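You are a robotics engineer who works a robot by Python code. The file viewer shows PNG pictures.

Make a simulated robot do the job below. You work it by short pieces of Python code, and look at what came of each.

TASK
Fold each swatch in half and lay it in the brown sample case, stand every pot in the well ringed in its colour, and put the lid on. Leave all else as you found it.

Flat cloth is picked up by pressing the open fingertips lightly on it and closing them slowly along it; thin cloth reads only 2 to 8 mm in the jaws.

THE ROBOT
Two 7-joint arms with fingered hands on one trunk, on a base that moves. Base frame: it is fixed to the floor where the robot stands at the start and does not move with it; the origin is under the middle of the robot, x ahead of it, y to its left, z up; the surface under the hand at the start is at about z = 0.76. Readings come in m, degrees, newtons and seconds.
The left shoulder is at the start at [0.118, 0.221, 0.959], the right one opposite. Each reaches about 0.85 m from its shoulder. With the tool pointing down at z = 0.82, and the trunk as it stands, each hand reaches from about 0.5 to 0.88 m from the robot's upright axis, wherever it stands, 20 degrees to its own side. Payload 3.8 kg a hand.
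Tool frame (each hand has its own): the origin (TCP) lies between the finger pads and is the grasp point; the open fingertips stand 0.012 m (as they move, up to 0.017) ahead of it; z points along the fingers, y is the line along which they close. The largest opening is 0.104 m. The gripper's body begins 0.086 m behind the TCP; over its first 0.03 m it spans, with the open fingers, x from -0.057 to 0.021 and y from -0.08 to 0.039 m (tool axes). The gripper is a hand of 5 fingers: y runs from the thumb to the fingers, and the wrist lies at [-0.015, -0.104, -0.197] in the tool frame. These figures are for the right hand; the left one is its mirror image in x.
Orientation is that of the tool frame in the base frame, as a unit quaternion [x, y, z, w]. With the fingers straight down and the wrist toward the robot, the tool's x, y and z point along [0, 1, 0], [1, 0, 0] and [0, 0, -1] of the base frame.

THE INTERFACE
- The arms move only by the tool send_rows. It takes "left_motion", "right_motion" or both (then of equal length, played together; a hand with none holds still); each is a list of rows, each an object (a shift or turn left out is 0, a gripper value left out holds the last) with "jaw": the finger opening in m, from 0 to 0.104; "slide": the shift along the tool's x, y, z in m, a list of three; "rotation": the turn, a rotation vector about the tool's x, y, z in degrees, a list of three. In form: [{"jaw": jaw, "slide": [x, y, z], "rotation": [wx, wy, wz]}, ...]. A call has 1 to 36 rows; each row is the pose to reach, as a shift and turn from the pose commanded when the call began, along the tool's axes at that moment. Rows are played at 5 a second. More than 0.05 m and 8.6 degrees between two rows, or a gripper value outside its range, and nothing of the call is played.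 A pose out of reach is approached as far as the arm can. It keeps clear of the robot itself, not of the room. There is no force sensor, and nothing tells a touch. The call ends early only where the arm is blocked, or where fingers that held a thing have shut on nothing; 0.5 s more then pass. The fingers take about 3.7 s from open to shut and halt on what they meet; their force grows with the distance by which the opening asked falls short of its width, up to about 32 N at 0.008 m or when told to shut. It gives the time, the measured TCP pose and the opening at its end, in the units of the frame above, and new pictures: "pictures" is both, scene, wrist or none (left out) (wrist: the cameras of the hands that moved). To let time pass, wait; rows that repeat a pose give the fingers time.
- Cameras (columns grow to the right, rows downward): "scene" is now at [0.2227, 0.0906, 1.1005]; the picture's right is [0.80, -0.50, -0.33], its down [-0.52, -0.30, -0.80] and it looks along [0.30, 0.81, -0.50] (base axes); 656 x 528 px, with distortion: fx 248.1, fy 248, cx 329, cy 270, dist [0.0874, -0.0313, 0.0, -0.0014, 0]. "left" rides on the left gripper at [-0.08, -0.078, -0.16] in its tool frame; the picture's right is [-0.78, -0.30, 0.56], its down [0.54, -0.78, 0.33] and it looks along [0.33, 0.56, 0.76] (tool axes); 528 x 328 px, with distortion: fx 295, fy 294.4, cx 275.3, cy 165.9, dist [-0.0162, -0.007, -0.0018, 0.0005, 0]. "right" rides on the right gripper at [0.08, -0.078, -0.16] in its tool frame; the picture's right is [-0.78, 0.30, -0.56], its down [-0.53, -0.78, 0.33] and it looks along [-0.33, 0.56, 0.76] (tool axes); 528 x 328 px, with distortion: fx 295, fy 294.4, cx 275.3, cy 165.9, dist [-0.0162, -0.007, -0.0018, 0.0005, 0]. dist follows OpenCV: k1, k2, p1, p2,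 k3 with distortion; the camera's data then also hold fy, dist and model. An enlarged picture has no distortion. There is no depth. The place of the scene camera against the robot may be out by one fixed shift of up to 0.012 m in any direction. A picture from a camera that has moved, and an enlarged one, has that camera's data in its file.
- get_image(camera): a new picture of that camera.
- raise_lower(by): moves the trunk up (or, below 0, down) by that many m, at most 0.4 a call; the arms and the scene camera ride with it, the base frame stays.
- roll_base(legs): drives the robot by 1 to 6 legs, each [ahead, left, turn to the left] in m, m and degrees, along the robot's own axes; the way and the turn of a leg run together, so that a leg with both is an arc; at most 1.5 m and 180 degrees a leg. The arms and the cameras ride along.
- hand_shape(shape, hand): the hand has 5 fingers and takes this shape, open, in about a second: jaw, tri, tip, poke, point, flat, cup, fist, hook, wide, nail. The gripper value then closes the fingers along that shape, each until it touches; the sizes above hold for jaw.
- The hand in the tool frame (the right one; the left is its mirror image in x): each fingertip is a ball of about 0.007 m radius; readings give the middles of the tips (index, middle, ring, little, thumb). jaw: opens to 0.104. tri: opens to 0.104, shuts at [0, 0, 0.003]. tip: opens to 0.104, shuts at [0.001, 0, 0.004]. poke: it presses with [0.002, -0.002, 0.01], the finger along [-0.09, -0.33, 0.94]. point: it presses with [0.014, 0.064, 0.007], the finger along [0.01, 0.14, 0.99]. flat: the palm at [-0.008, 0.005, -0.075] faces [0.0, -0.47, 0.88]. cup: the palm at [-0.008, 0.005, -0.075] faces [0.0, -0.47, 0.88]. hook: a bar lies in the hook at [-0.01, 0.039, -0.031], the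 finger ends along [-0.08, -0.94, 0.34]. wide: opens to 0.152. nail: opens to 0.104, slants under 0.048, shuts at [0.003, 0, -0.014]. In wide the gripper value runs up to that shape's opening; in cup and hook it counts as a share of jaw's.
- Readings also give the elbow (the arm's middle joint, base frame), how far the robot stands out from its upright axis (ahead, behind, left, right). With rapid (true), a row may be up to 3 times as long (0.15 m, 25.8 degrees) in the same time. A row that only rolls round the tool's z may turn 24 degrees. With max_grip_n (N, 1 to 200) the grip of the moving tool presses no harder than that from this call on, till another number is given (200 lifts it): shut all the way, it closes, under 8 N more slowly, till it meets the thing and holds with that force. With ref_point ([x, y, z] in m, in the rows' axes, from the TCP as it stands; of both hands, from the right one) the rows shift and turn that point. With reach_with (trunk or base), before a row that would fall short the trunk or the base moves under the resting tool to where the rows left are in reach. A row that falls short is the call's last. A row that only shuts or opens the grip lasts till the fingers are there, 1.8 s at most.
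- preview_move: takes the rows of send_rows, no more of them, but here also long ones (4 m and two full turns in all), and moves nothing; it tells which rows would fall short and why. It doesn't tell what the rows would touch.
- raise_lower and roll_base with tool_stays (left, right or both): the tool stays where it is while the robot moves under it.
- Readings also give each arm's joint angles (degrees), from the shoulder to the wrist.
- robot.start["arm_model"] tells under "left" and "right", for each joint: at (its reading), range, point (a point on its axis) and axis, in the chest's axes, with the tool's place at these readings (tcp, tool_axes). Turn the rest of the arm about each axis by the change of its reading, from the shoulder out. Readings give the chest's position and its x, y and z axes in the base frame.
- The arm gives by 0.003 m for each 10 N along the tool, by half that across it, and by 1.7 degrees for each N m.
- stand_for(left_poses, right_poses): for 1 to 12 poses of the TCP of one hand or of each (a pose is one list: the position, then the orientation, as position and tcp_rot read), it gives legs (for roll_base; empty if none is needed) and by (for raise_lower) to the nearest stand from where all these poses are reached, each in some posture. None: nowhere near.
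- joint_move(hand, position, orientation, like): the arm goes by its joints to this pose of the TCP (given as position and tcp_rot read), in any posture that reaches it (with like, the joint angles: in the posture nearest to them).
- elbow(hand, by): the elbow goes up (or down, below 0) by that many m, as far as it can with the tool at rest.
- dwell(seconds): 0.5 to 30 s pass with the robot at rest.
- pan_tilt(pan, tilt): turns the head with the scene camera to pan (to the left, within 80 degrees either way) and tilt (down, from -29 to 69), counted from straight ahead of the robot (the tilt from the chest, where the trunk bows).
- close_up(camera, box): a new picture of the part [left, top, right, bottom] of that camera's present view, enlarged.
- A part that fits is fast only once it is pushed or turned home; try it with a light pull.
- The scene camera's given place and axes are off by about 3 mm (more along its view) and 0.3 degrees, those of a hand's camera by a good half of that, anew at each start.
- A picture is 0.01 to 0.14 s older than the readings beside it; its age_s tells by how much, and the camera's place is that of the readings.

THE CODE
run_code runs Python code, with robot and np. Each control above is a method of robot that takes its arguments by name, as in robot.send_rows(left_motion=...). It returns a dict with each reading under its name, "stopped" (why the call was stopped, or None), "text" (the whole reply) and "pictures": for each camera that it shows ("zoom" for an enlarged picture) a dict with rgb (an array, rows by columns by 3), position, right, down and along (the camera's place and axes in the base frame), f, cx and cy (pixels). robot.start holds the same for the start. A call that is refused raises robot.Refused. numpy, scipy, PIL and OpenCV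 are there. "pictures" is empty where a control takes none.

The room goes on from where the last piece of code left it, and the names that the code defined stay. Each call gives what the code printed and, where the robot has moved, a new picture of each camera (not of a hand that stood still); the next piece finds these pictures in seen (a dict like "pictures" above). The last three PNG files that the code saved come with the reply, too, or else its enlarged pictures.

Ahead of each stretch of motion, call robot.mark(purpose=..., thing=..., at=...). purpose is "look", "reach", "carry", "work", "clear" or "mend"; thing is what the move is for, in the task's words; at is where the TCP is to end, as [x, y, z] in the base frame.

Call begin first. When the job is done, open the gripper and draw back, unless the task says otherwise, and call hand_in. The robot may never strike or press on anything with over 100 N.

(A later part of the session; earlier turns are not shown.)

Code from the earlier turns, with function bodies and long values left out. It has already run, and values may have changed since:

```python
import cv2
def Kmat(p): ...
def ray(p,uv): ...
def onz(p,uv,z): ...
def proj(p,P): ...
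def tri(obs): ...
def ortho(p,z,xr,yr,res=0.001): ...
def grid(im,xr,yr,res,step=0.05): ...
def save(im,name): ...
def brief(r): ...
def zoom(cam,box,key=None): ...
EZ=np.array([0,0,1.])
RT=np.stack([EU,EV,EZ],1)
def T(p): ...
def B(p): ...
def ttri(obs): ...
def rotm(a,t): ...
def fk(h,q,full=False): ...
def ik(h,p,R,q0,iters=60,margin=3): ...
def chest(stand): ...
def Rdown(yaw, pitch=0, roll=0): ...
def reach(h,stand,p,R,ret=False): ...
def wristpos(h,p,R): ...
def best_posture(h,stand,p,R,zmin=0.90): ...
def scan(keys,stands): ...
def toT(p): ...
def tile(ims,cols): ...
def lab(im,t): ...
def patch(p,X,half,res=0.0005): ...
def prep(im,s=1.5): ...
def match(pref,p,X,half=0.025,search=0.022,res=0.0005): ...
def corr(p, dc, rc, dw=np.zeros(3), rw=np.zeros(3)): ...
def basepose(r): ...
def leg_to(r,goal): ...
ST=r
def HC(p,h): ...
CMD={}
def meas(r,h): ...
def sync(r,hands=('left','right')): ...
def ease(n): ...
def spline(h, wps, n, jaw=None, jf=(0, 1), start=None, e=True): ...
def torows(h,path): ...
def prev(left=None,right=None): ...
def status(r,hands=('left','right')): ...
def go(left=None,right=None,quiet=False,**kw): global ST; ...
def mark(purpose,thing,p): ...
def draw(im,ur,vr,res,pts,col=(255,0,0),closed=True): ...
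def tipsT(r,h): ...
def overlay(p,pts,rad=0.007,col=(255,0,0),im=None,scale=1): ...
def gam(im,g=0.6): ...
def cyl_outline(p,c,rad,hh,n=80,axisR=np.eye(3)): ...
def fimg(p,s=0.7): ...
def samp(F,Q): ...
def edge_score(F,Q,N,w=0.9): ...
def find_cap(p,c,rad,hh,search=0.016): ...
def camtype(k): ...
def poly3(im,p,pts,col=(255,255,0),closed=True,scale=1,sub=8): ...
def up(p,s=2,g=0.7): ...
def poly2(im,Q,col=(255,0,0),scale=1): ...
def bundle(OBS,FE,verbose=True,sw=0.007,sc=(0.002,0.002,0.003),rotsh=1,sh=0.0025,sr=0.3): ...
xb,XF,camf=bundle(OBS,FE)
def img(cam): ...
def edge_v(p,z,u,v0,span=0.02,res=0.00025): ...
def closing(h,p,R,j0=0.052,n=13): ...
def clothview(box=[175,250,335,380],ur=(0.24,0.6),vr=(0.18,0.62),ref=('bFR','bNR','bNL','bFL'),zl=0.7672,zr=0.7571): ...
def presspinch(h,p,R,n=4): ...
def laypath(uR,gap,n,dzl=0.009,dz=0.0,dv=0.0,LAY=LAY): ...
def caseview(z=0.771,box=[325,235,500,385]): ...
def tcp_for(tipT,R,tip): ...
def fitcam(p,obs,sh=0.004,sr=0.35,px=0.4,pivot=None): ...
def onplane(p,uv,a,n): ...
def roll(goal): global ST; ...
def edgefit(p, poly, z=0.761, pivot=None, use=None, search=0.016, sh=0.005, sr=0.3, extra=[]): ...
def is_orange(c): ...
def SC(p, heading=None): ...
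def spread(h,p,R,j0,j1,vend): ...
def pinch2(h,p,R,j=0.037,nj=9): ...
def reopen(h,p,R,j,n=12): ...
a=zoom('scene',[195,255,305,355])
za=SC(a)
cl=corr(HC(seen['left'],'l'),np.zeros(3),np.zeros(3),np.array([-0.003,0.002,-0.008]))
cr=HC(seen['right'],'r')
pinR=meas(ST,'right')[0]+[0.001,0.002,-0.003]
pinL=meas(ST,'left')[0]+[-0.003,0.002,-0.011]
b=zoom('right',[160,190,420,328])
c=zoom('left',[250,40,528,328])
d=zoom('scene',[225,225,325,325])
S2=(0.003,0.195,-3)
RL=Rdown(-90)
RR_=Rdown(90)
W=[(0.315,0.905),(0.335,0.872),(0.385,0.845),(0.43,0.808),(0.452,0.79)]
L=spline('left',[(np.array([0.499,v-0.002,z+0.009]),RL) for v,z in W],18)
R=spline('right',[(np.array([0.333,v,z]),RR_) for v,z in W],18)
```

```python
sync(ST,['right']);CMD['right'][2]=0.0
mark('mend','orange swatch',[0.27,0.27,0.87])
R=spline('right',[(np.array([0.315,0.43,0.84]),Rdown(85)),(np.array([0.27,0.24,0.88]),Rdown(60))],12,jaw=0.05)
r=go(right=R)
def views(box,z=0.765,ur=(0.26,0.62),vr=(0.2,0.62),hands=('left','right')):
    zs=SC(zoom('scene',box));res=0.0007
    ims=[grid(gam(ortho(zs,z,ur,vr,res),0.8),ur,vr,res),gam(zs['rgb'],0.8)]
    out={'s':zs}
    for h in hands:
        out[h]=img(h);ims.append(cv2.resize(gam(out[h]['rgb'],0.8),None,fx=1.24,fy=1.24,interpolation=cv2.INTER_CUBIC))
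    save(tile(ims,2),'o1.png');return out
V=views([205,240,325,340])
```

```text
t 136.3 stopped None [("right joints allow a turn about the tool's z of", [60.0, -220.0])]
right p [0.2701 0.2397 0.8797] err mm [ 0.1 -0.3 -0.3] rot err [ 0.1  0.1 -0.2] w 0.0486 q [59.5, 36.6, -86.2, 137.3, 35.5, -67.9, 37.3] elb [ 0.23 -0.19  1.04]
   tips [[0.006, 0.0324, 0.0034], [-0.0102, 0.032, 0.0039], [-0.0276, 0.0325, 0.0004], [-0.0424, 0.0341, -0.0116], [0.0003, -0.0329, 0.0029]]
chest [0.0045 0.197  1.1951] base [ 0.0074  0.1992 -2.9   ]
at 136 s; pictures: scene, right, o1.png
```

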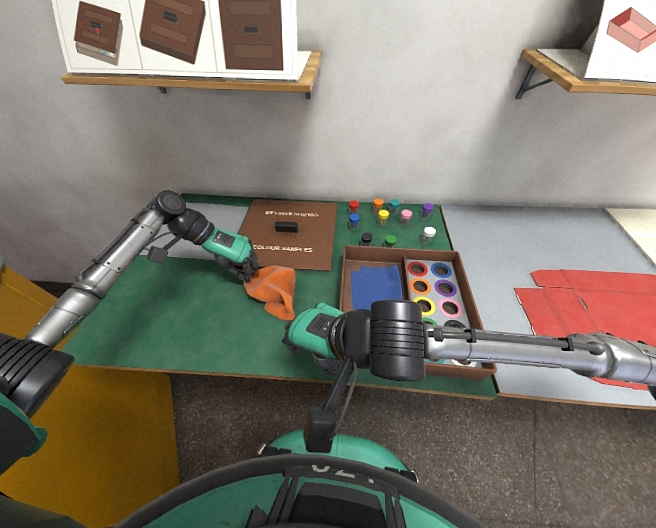

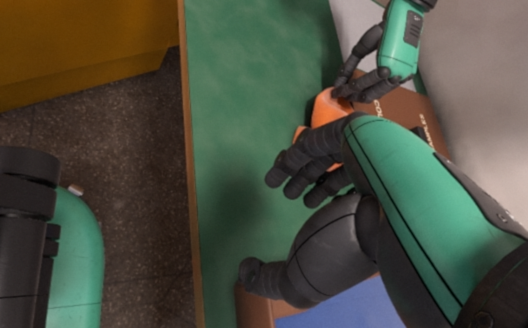

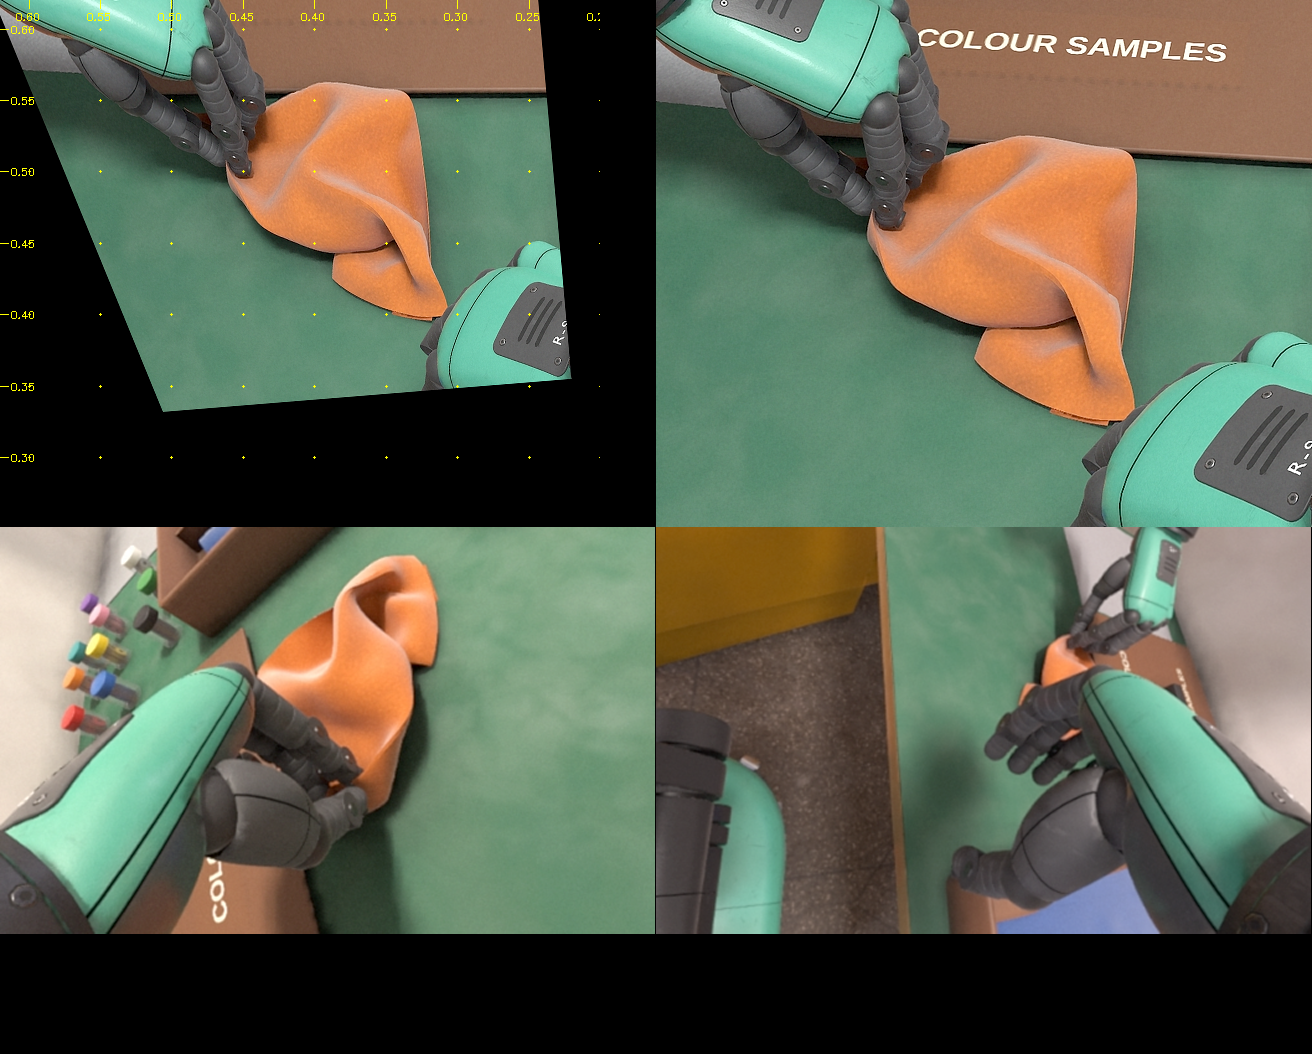

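```python
mark('mend','orange swatch',[0.45,0.40,1.04])
L=spline('left',[(np.array([0.485,0.43,0.88]),RL),(np.array([0.45,0.40,1.04]),Rdown(-90,10))],14)
prev(L)
r=go(L)
V=views([200,190,330,340])
```

```text
every row is in reach
left fingertips at the last pose, as now bent (base frame): [[0.357, 0.468, 1.037], [0.373, 0.479, 1.039], [0.389, 0.486, 1.041], [0.403, 0.49, 1.053], [0.359, 0.482, 1.039]]
t 139.5 stopped None [("left joints allow a turn about the tool's z of", [130.0, -210.0])]
left p [0.4495 0.3992 1.0406] err mm [-0.5 -0.8  0.6] rot err [ 0.3 -0.1 -0.3] w 0.0 q [38.6, 47.1, -8.1, 104.6, 100.4, -99.8, -49.6] elb [0.2  0.62 1.04]
   tips [[-0.0074, 0.0103, 0.0061], [0.0104, 0.0029, 0.0028], [0.0278, 0.0, 0.0], [0.0419, 0.0017, -0.0118], [-0.0029, -0.0017, 0.0013]]
chest [0.0047 0.1972 1.1956] base [ 0.0074  0.1992 -2.9   ]
at 140 s; pictures: scene, left, o1.png
```

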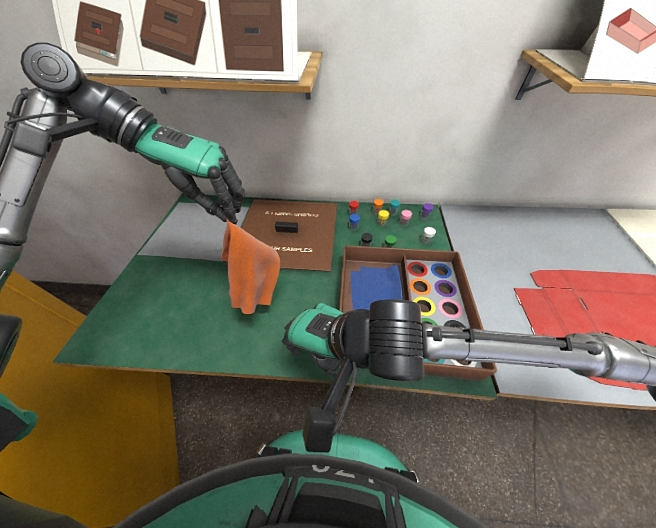

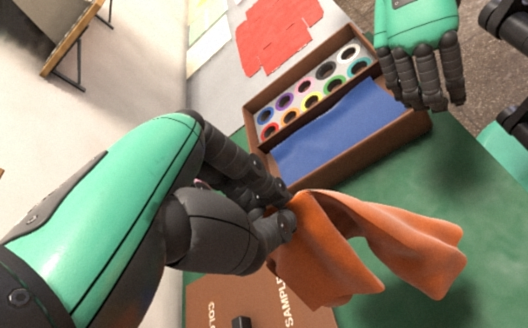

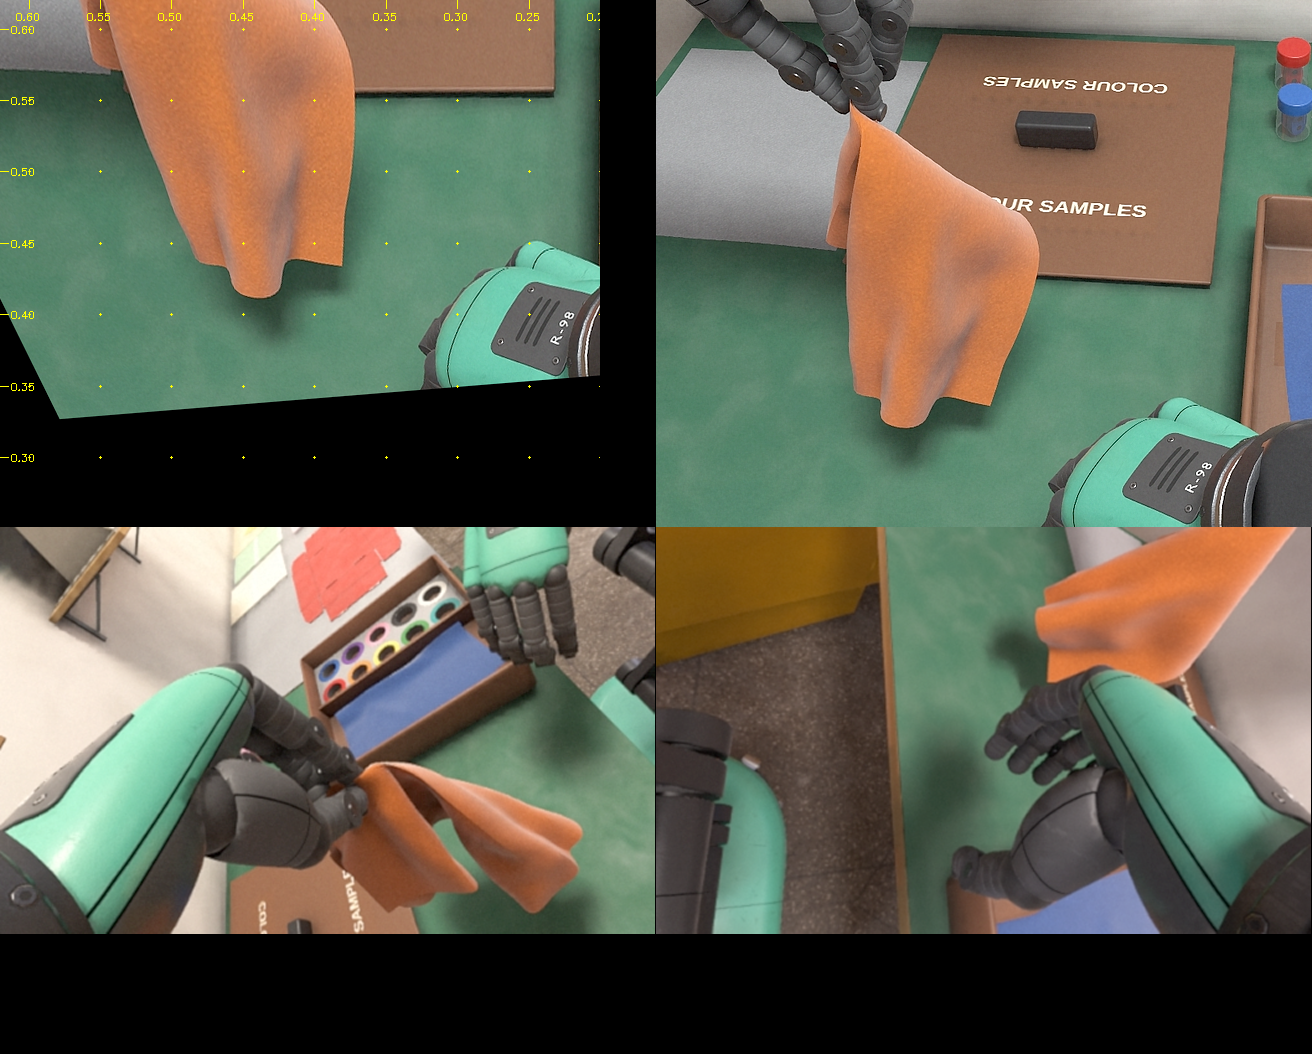

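```python
a=zoom('scene',[215,250,295,325]);b=zoom('right',[290,20,450,140]);c=zoom('left',[340,180,490,320]);d=zoom('scene',[205,205,295,290])
save(tile([gam(x['rgb'],0.7) for x in (a,b,c,d)],2),'o1.png')
za=SC(a);zb=HC(b,'r');zc=corr(HC(c,'l'),np.zeros(3),np.zeros(3),np.array([0,0.002,-0.008]));zd=SC(d)
```

```text
at 141 s; pictures: o1.png
```

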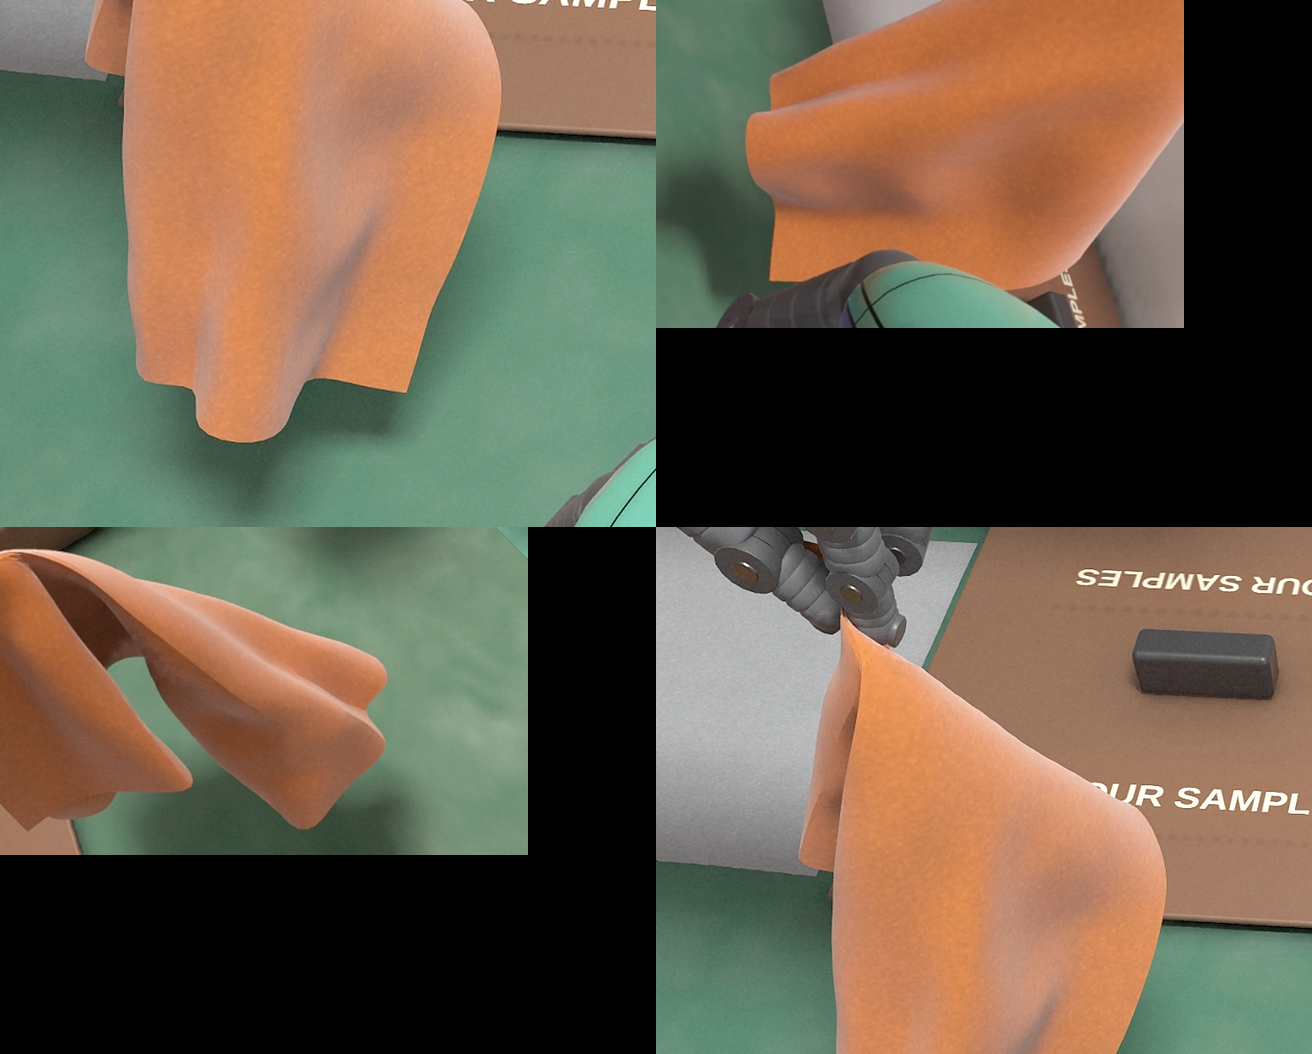

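```python
L=spline('left',[(np.array([0.47,0.40,1.06]),Rdown(0,10))],14)
prev(L)
r=go(L)
V=views([190,180,320,330])
```

```text
every row is in reach
left fingertips at the last pose, as now bent (base frame): [[0.393, 0.48, 1.057], [0.383, 0.496, 1.059], [0.376, 0.512, 1.061], [0.372, 0.525, 1.073], [0.38, 0.481, 1.059]]
t 144.0 stopped None [("left joints allow a turn about the tool's z of", [230.0, -120.0])]
left p [0.4696 0.4    1.0608] err mm [-0.4 -0.   0.8] rot err [-0.  -0.3  0. ] w 0.0 q [34.2, 52.0, -14.1, 138.0, 39.1, -97.5, 45.5] elb [0.18 0.64 1.04]
   tips [[-0.0074, 0.0103, 0.0061], [0.0104, 0.0029, 0.0028], [0.0278, 0.0, 0.0], [0.0419, 0.0017, -0.0118], [-0.0029, -0.0017, 0.0013]]
chest [0.0047 0.1973 1.1956] base [ 0.0074  0.1992 -2.9   ]
at 144 s; pictures: scene, left, o1.png
```

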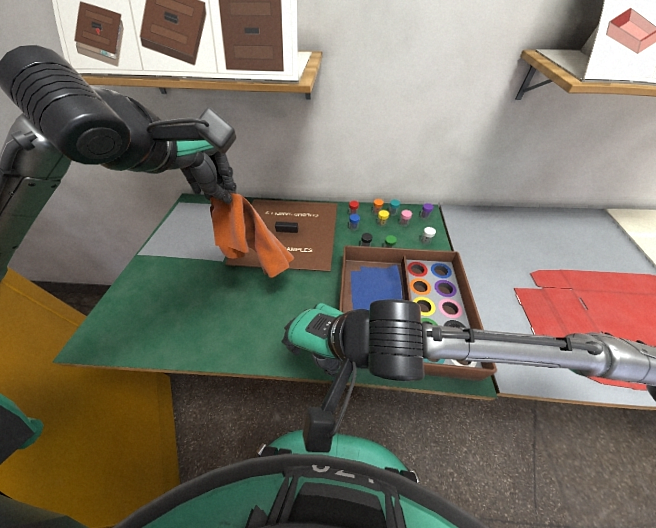

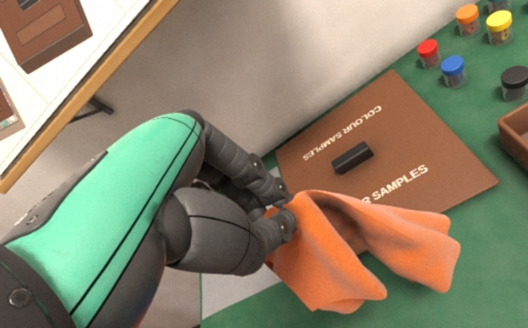

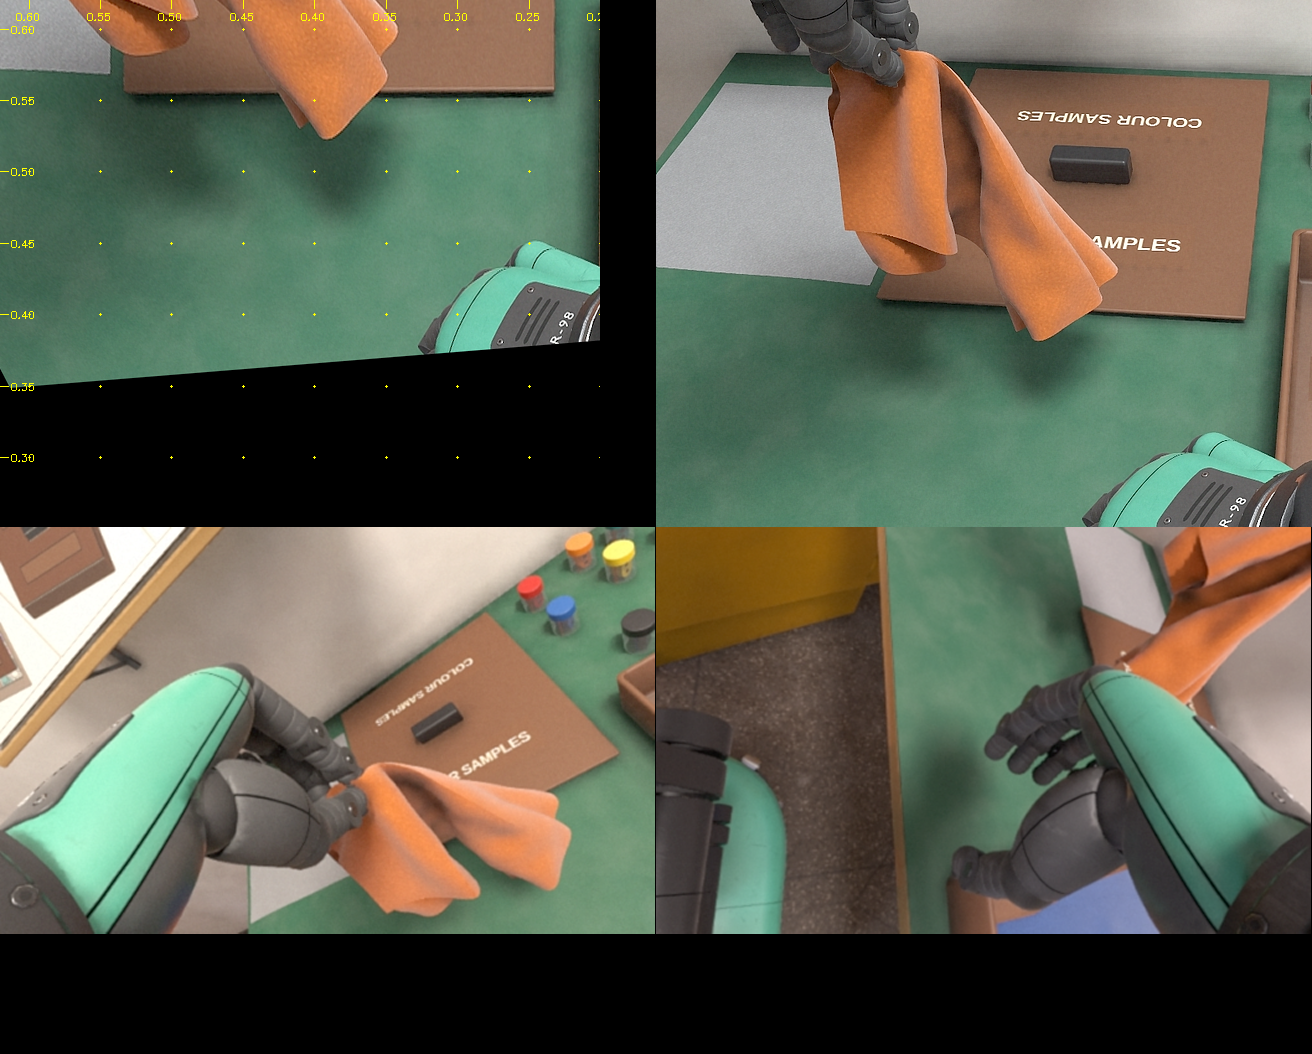

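```python
a=zoom('scene',[225,200,310,290]);c=zoom('left',[350,185,490,310])
A=gam(a['rgb'],0.75);C=cv2.resize(gam(c['rgb'],0.75),None,fx=2,fy=2,interpolation=cv2.INTER_CUBIC)
save(A,'o1.png');save(C,'o2.png')
za=SC(a);zc=corr(HC(c,'l'),np.zeros(3),np.zeros(3),np.array([0,0.002,-0.006]))
p=HC(img('left'),'l');obs=[]
for n in ('red','blue','black','orange','yellow'):
    uv,sc=find_cap(p,XF['c_'+n],0.0157,0.0112,0.014)
    if uv is not None: obs.append((XF['c_'+n],uv));print(n,sc,uv-proj(p,XF['c_'+n])[0])
pc,xl=fitcam(p,obs,pivot=meas(ST,'left')[0])
```

```text
red 7.460421562194824 [ 0.0485 -2.3412]
blue 6.349706172943115 [ 0.2914 -2.1143]
black 6.13314151763916 [ 0.7939 -1.958 ]
orange 6.962470054626465 [ 0.7775 -2.7225]
yellow 9.266469955444336 [ 0.8892 -2.6977]
  fit shift mm [ 0.9 -0.4 -3.2] rot [0.09 0.22 0.22] res px [0.2 0.  0.1 0.2 0.1]
at 144 s; pictures: o1.png, o2.png
```

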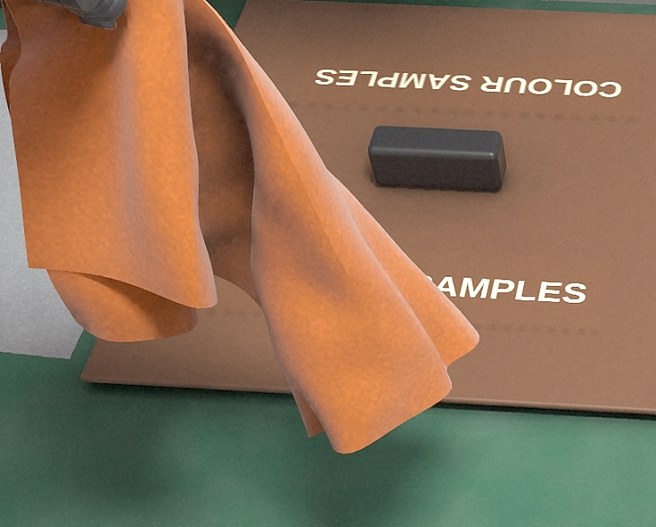

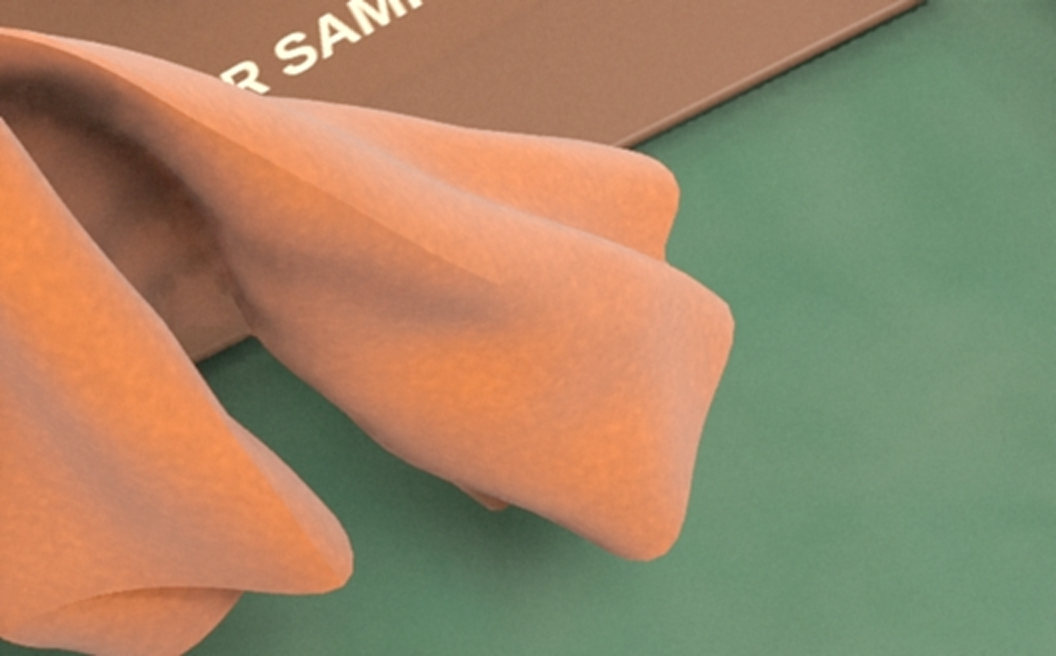

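```python
zc=corr(HC(c,'l'),np.zeros(3),np.zeros(3),xl[:3]+np.cross(xl[3:],HC(c,'l')['position']-meas(ST,'left')[0]),xl[3:])
pinL=meas(ST,'left')[0]+xl[:3]+[0,0,-0.003]
G={}
for n,s_,l_ in [('corner',(309,437),(497,511)),('A',(345,453),(648,560)),('B',(451,392),(734,322)),('C',(479,342),(679,185)),('farcorner?',(214,303),(352,570))]:
    X,e=tri([(za,s_),(zc,np.array(l_)/2-0.25)]);G[n]=X;print(n,X,e,'from pinch',np.linalg.norm(X-pinL).round(3))
print([np.linalg.norm(G[a]-G[b]).round(3) for a,b in (('corner','A'),('A','B'),('B','C'))],pinL)
```

```text
corner [0.4582 0.3734 0.862 ] [0.0002, 0.0002] from pinch 0.195
A [0.4365 0.3506 0.8826] [0.0007, 0.0007] from pinch 0.182
B [0.4657 0.3164 0.8851] [0.0011, 0.0011] from pinch 0.189
C [0.4924 0.3106 0.8837] [0.0011, 0.0011] from pinch 0.194
farcorner? [0.4307 0.3764 0.968 ] [0.0019, 0.0019] from pinch 0.098
[np.float64(0.038), np.float64(0.045), np.float64(0.027)] [0.4705 0.3995 1.0546]
at 144 s; pictures: none, as the robot has not moved
```

```python
za0=SC(zoom('scene',[215,250,295,325]));pin0=np.array([0.4495,0.3992,1.0406])+[0,0.002,-0.009]
H={}
for n,s_,r_ in [('cornerR',(407,391),(114,281)),('valley1',(320,380),(120,207)),('C',(245,442),(90,148)),('valley2',(193,388),(116,110)),('B',(141,376),(115,77))]:
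    X,e=tri([(za0,s_),(zb,r_)]);H[n]=X;print(n,X,e,'from pinch',np.linalg.norm(X-pin0).round(3))
ks=list(H);print([np.linalg.norm(H[a]-H[b]).round(3) for a,b in zip(ks[:-1],ks[1:])])
Rr=Rdown(0,10)@Rdown(-90,10).T
for n in H: print(n,'now at',pinL+Rr@(H[n]-pin0))
save(np.zeros((8,8,3),np.uint8),'o1.png')
```

```text
cornerR [0.4077 0.3686 0.8089] [0.0016, 0.0016] from pinch 0.229
valley1 [0.3945 0.3889 0.8343] [0.0026, 0.0026] from pinch 0.205
C [0.3609 0.396  0.8553] [0.0016, 0.0016] from pinch 0.197
valley2 [0.3745 0.4146 0.8605] [0.0017, 0.0017] from pinch 0.187
B [0.3765 0.4306 0.8619] [0.0017, 0.0017] from pinch 0.187
[np.float64(0.035), np.float64(0.04), np.float64(0.024), np.float64(0.016)]
cornerR now at [0.503  0.3578 0.832 ]
valley1 now at [0.4828 0.3446 0.8574]
C now at [0.4757 0.3109 0.8783]
valley2 now at [0.4571 0.3246 0.8835]
B now at [0.4411 0.3266 0.885 ]
at 144 s; pictures: o1.png
```

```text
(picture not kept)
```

```python
def Raxes(z,y):
    z=np.array(z,float);z/=np.linalg.norm(z);y=np.array(y,float);y-=z*(y@z);y/=np.linalg.norm(y);return np.stack([np.cross(y,z),y,z],1)
def track(h,path,r=None):
    # rough joint and elbow forecast along a path, from the present posture
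    r=r or ST;q=np.radians(r[h+'_joint angles']);C=T(r['chest position']);Rc=RT.T@np.array(r['chest axes']).T
    for i,(p,R,j) in enumerate(path):
        q,e=ik(h,Rc.T@(p-C),Rc.T@R,q)
        if i%4==3 or i==len(path)-1 or e>1e-3:
            pts=fk(h,q,True)[2];print('  ',h,i,np.degrees(q).round(0),'elb',(C+Rc@pts[3]).round(2),'wr',(C+Rc@pts[5]).round(2),round(e,4))
RH=Raxes([0.35,1,0],[1,0,0])
L=spline('left',[(np.array([0.44,0.39,1.15]),Rdown(-90,20))],16)
R=spline('right',[(np.array([0.36,0.22,0.935]),RH)],16,jaw=0.055)
prev(L,R);track('left',L);track('right',R)
```

```text
BIG STEP right 6 0.008 8.9
BIG STEP right 7 0.009 9.1
BIG STEP right 8 0.009 9.1
BIG STEP right 9 0.008 8.9
every row is in reach
left fingertips at the last pose, as now bent (base frame): [[0.349, 0.456, 1.148], [0.365, 0.467, 1.15], [0.381, 0.474, 1.151], [0.395, 0.48, 1.162], [0.351, 0.469, 1.149]]
right fingertips at the last pose, as now bent (base frame): [[0.342, 0.286, 0.94], [0.342, 0.286, 0.923], [0.342, 0.282, 0.907], [0.341, 0.27, 0.891], [0.277, 0.294, 0.935]]
   left 3 [ 27.  55.  -2. 136.  56. -86.  28.] elb [0.16 0.65 1.05] wr [0.33 0.46 1.25] 0.0
   left 7 [ 27.  53.   7. 127.  82. -82.  -3.] elb [0.16 0.65 1.04] wr [0.36 0.52 1.27] 0.0001
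   left 11 [ 40.  50.   1. 112. 102. -92. -27.] elb [0.2  0.63 1.05] wr [0.41 0.55 1.29] 0.0
   left 15 [  50.   45.   -5.  102.  111. -102.  -39.] elb [0.23 0.61 1.06] wr [0.46 0.56 1.3 ] 0.0
   right 3 [ 50.  48. -80. 139.  33. -49.  47.] elb [ 0.18 -0.23  1.04] wr [0.24 0.09 1.05] 0.0
   right 7 [ 26.  56. -64. 136.  16. -24.  74.] elb [ 0.1  -0.26  1.02] wr [0.24 0.04 1.  ] 0.0002
   right 11 [ -9.  40. -38. 131.  -1.  -9.  93.] elb [-0.01 -0.2   0.96] wr [0.21 0.04 0.94] 0.0
   right 15 [-22.  22. -31. 127.  -3.  -3.  95.] elb [-0.08 -0.11  0.93] wr [0.2  0.07 0.92] 0.0
at 144 s; pictures: scene
```

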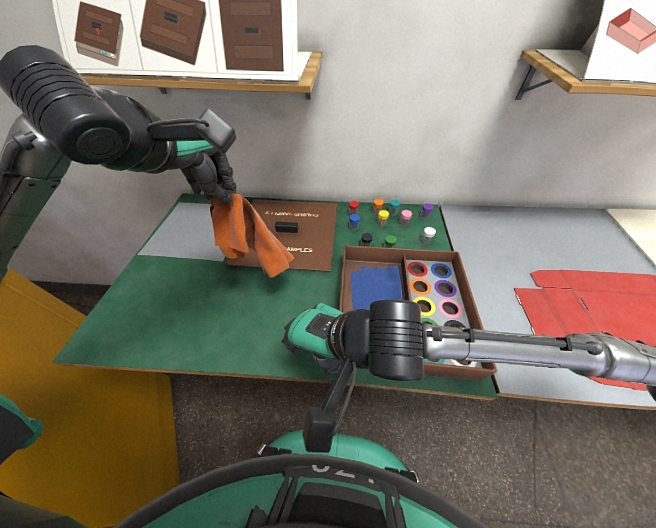

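```python
RH=Raxes([-0.3,0.95,0.0],[1,0.3,0])
L=spline('left',[(np.array([0.44,0.39,1.15]),Rdown(-90,18))],18)
R=spline('right',[(np.array([0.42,0.25,0.935]),RH)],18,jaw=0.055)
prev(L,R);track('right',R)
mark('mend','orange swatch',[0.42,0.25,0.935])
r=go(L,R)
V=views([190,150,340,320])
```

```text
every row is in reach
left fingertips at the last pose, as now bent (base frame): [[0.349, 0.456, 1.148], [0.365, 0.467, 1.15], [0.381, 0.474, 1.151], [0.395, 0.479, 1.162], [0.351, 0.469, 1.149]]
right fingertips at the last pose, as now bent (base frame): [[0.389, 0.346, 0.94], [0.389, 0.346, 0.923], [0.391, 0.343, 0.907], [0.398, 0.333, 0.891], [0.332, 0.314, 0.935]]
   right 3 [ 57.  44. -80. 133.  48. -52.  36.] elb [ 0.21 -0.21  1.05] wr [0.28 0.11 1.07] 0.0
   right 7 [ 53.  49. -75. 123.  73. -32.  28.] elb [ 0.19 -0.23  1.05] wr [0.33 0.06 1.03] 0.0002
   right 11 [ 41.  46. -66. 111. 111. -24.   4.] elb [ 0.16 -0.22  1.02] wr [0.37 0.03 0.98] 0.0001
   right 15 [ 29.  38. -53. 102. 130. -27.  -6.] elb [ 0.14 -0.19  0.97] wr [0.38 0.03 0.93] 0.0
   right 17 [ 26.  35. -50. 100. 134. -28.  -7.] elb [ 0.13 -0.18  0.96] wr [0.38 0.03 0.92] 0.0
t 148.4 stopped None [("left joints allow a turn about the tool's z of", [120.0, -230.0]), ("right joints allow a turn about the tool's z of", [180.0, -110.0])]
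left p [0.4402 0.3894 1.1503] err mm [ 0.2 -0.6  0.3] rot err [ 0.3  0.1 -0. ] w 0.0 q [51.9, 47.3, -7.7, 102.1, 111.5, -101.5, -39.3] elb [0.23 0.62 1.08]
   tips [[-0.0072, 0.0093, 0.006], [0.0104, 0.0029, 0.0028], [0.0278, 0.0, 0.0], [0.0419, 0.0017, -0.0118], [-0.0014, -0.0022, 0.0006]]
right p [0.4199 0.2499 0.9338] err mm [-0.1 -0.1 -1.2] rot err [-0.1 -0.  -0.2] w 0.0539 q [24.4, 34.4, -49.0, 100.1, 132.0, -27.8, -6.1] elb [ 0.13 -0.18  0.96]
   tips [[0.0066, 0.0341, 0.0038], [-0.0105, 0.0343, 0.0039], [-0.0268, 0.035, 0.0001], [-0.0434, 0.0367, -0.0121], [0.0003, -0.0346, 0.0025]]
chest [0.0044 0.1972 1.1964] base [ 0.0074  0.1992 -2.9   ]
at 149 s; pictures: scene, right, left, o1.png
```

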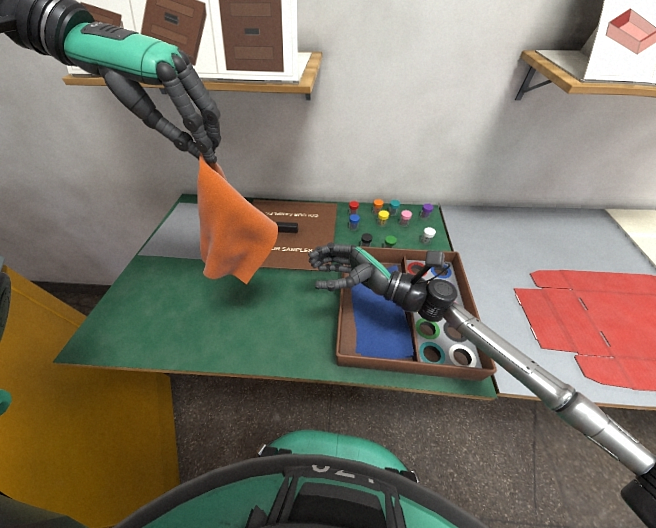

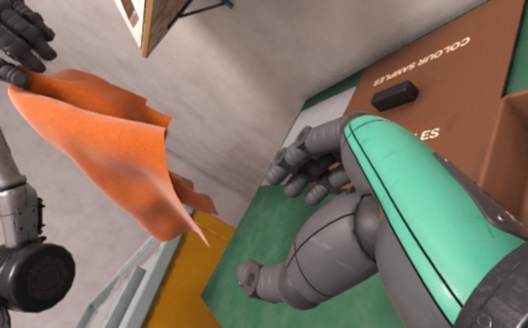

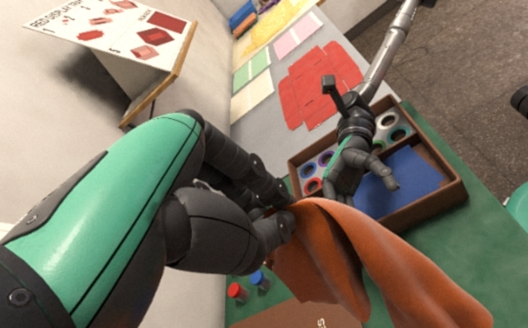

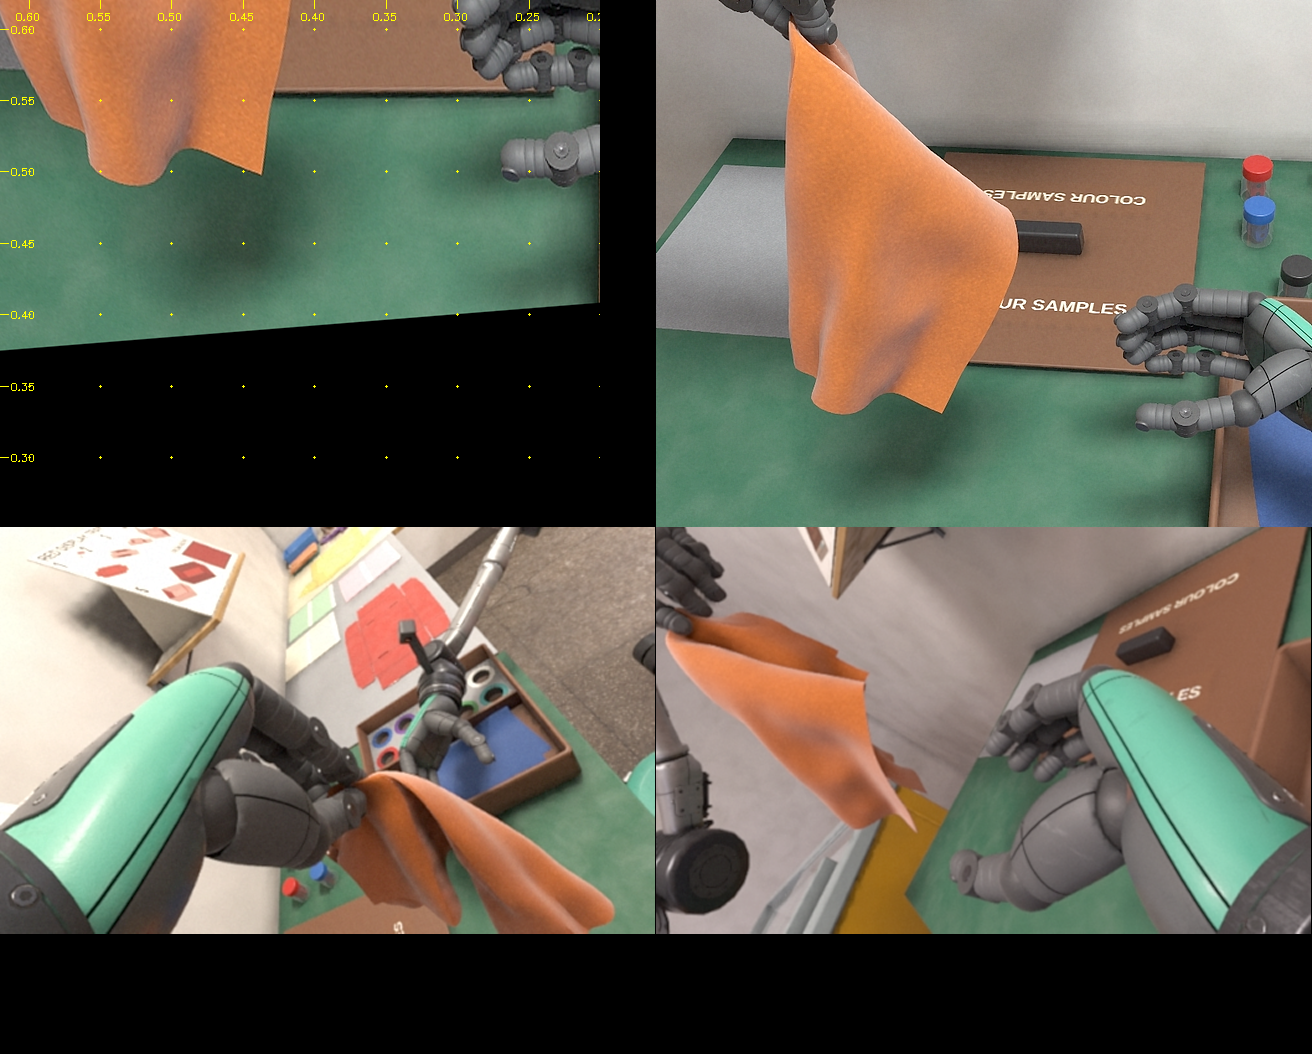

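```python
a=zoom('scene',[195,215,290,295]);b=zoom('right',[120,90,260,270])
za=SC(a);zb=HC(b,'r')
save(tile([gam(a['rgb'],0.8),cv2.resize(gam(b['rgb'],0.8),None,fx=2,fy=2,interpolation=cv2.INTER_CUBIC)],2),'o1.png')
```

```text
at 150 s; pictures: none, as the robot has not moved
```

View /workdir/runs/start0/o1.png

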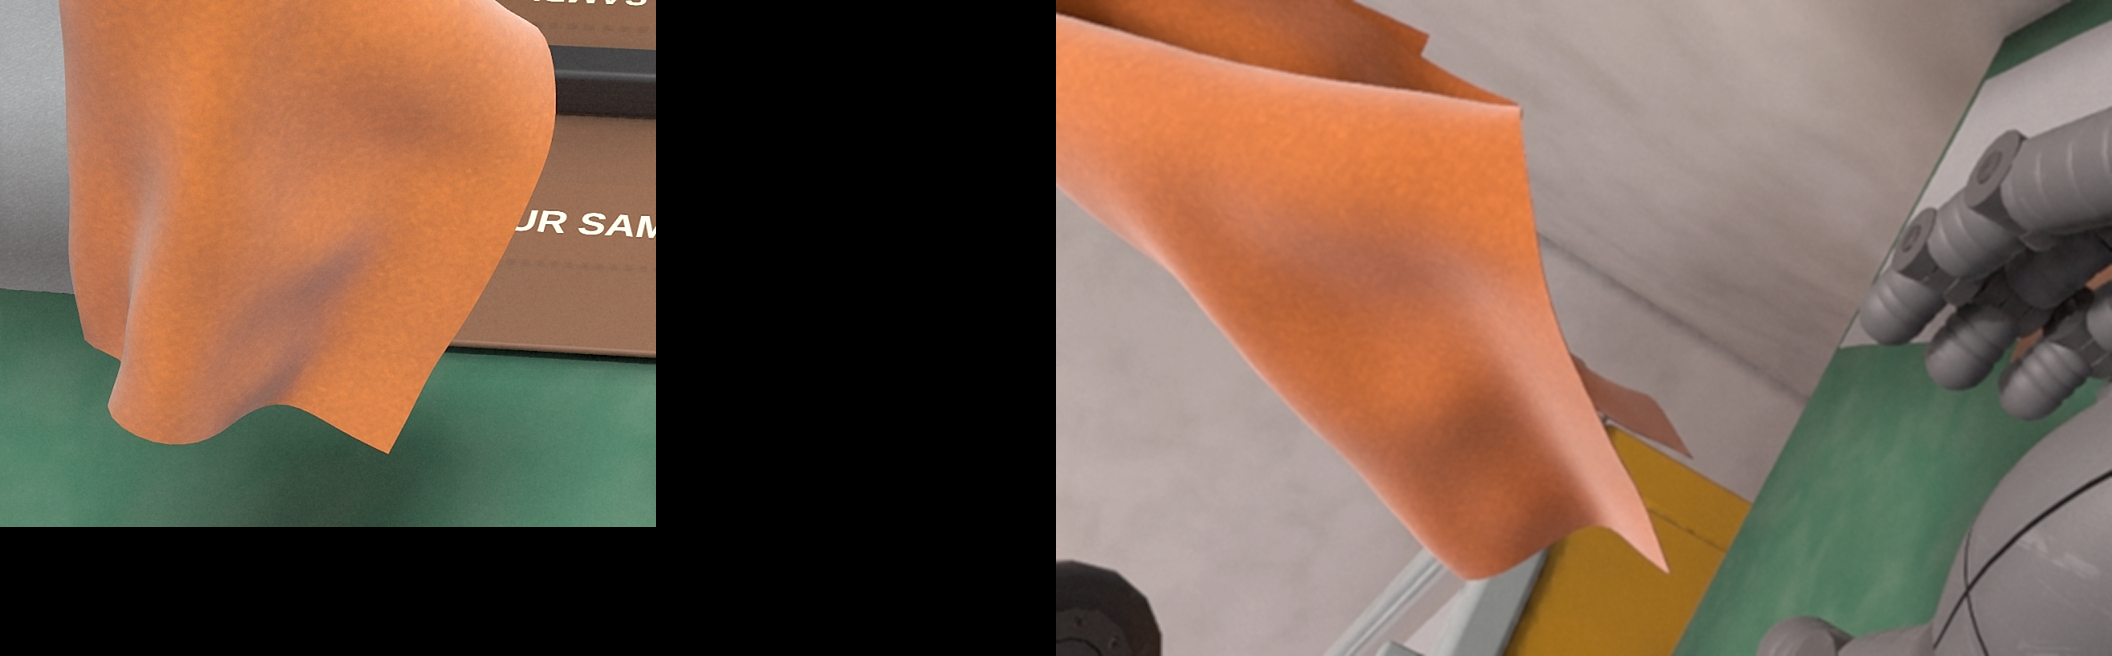

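```python
def q2(x,y): return np.array([x-1056,y])/2-0.25
X,e=tri([(za,(388,453)),(zb,q2(1669,573))]);print('corner',X,e)
Xv,e=tri([(za,(280,405)),(zb,q2(1597,526))]);print('valley',Xv,e)
Xh,e=tri([(za,(555,105)),(zb,q2(1522,115))]);print('hem bulge',Xh,e)
def epi(pa,uva,pb,poly):
    poly=np.array(poly,float);Q=np.concatenate([a+(b-a)*np.linspace(0,1,40)[:,None] for a,b in zip(poly[:-1],poly[1:])])
    best=min((tri([(pa,uva),(pb,q)]) for q in Q),key=lambda t:t[1][0]);return best
hem=[q2(1669,573),q2(1640,492),q2(1605,420),q2(1572,352),q2(1545,275),q2(1530,200),q2(1522,115)]
for s_ in [(418,397),(447,345),(490,275)]: print(s_,epi(za,s_,zb,hem))
print('other corner ray at several depths',[ (zb['position']+ray(zb,q2(1692,458))[0]*t).round(3) for t in (0.3,0.33,0.36)])
```

```text
corner [0.3883 0.366  0.9219] [0.0024, 0.0024]
valley [0.3902 0.3936 0.9395] [0.0026, 0.0026]
hem bulge [0.4534 0.3135 1.0135] [0.0063, 0.0063]
(418, 397) (array([0.3995, 0.3563, 0.939 ]), [0.0001, 0.0001])
(447, 345) (array([0.4077, 0.3466, 0.9538]), [0.0, 0.0])
(490, 275) (array([0.4178, 0.3326, 0.9733]), [0.0001, 0.0001])
other corner ray at several depths [array([0.416, 0.359, 0.933]), array([0.418, 0.388, 0.925]), array([0.42 , 0.416, 0.916])]
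at 150 s; pictures: none, as the robot has not moved
```

```python
e1=(Xv-X)/np.linalg.norm(Xv-X);e2=np.array([0.4077,0.3466,0.9538])-X;e2/=np.linalg.norm(e2);n=np.cross(e1,e2);n/=np.linalg.norm(n)
h=np.cross(EZ,n);h/=np.linalg.norm(h);upv=np.cross(n,h);upv*=np.sign(upv[2])
zt=h*np.cos(np.radians(18))+upv*np.sin(np.radians(18))
RH=Raxes(zt,n);Pp=X+0.018*(e1+e2);tcp=Pp-0.004*zt
print(n,zt,Pp,RH.T@e1,RH.T@e2)
R=spline('right',[(tcp-0.05*zt,RH),(tcp,RH)],12,jaw=0.04)
prev(right=R);track('right',R)
mark('mend','orange swatch corner',tcp)
r=go(right=R,max_grip_n=13)
a=zoom('scene',[205,225,290,300]);b=zoom('right',[170,130,340,310])
save(tile([gam(a['rgb'],0.8),cv2.resize(overlay(HC(b,'r'),[Pp],0.002,im=gam(b['rgb'],0.7)),None,fx=1.24,fy=1.24,interpolation=cv2.INTER_CUBIC)],2),'o1.png')
```

```text
[ 0.8872  0.2048 -0.4135] [-0.0894  0.9554  0.2814] [0.3976 0.3729 0.9452] [0.3124 0.     0.9499] [ 0.9631 -0.     -0.2691]
every row is in reach
right fingertips at the last pose, as now bent (base frame): [[0.348, 0.456, 0.936], [0.339, 0.458, 0.921], [0.333, 0.456, 0.906], [0.331, 0.448, 0.888], [0.288, 0.43, 0.959]]
   right 3 [ 23.  34. -52. 102. 134. -22.   1.] elb [ 0.12 -0.18  0.96] wr [0.36 0.05 0.91] 0.0
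   right 7 [ 25.  30. -60. 104. 136.  -8.  12.] elb [ 0.13 -0.16  0.95] wr [0.33 0.1  0.9 ] 0.0
   right 11 [ 32.  24. -70. 102. 137.   2.  16.] elb [ 0.16 -0.13  0.95] wr [0.32 0.16 0.92] 0.0
t 152.9 stopped None [("right joints allow a turn about the tool's z of", [170.0, -30.0])]
right p [0.3987 0.3692 0.944 ] err mm [ 0.7  0.1 -0.1] rot err [ 0.1  0.  -0.4] w 0.04 q [31.6, 24.0, -69.7, 102.2, 137.0, 2.5, 15.8] elb [ 0.16 -0.13  0.95]
   tips [[0.0067, 0.0275, 0.004], [-0.0108, 0.0265, 0.0045], [-0.0271, 0.0274, -0.0001], [-0.0431, 0.0288, -0.0124], [-0.0001, -0.0279, 0.0033]]
chest [0.0046 0.1972 1.1959] base [ 0.0074  0.1992 -2.9   ]
at 153 s; pictures: scene, right, o1.png
```

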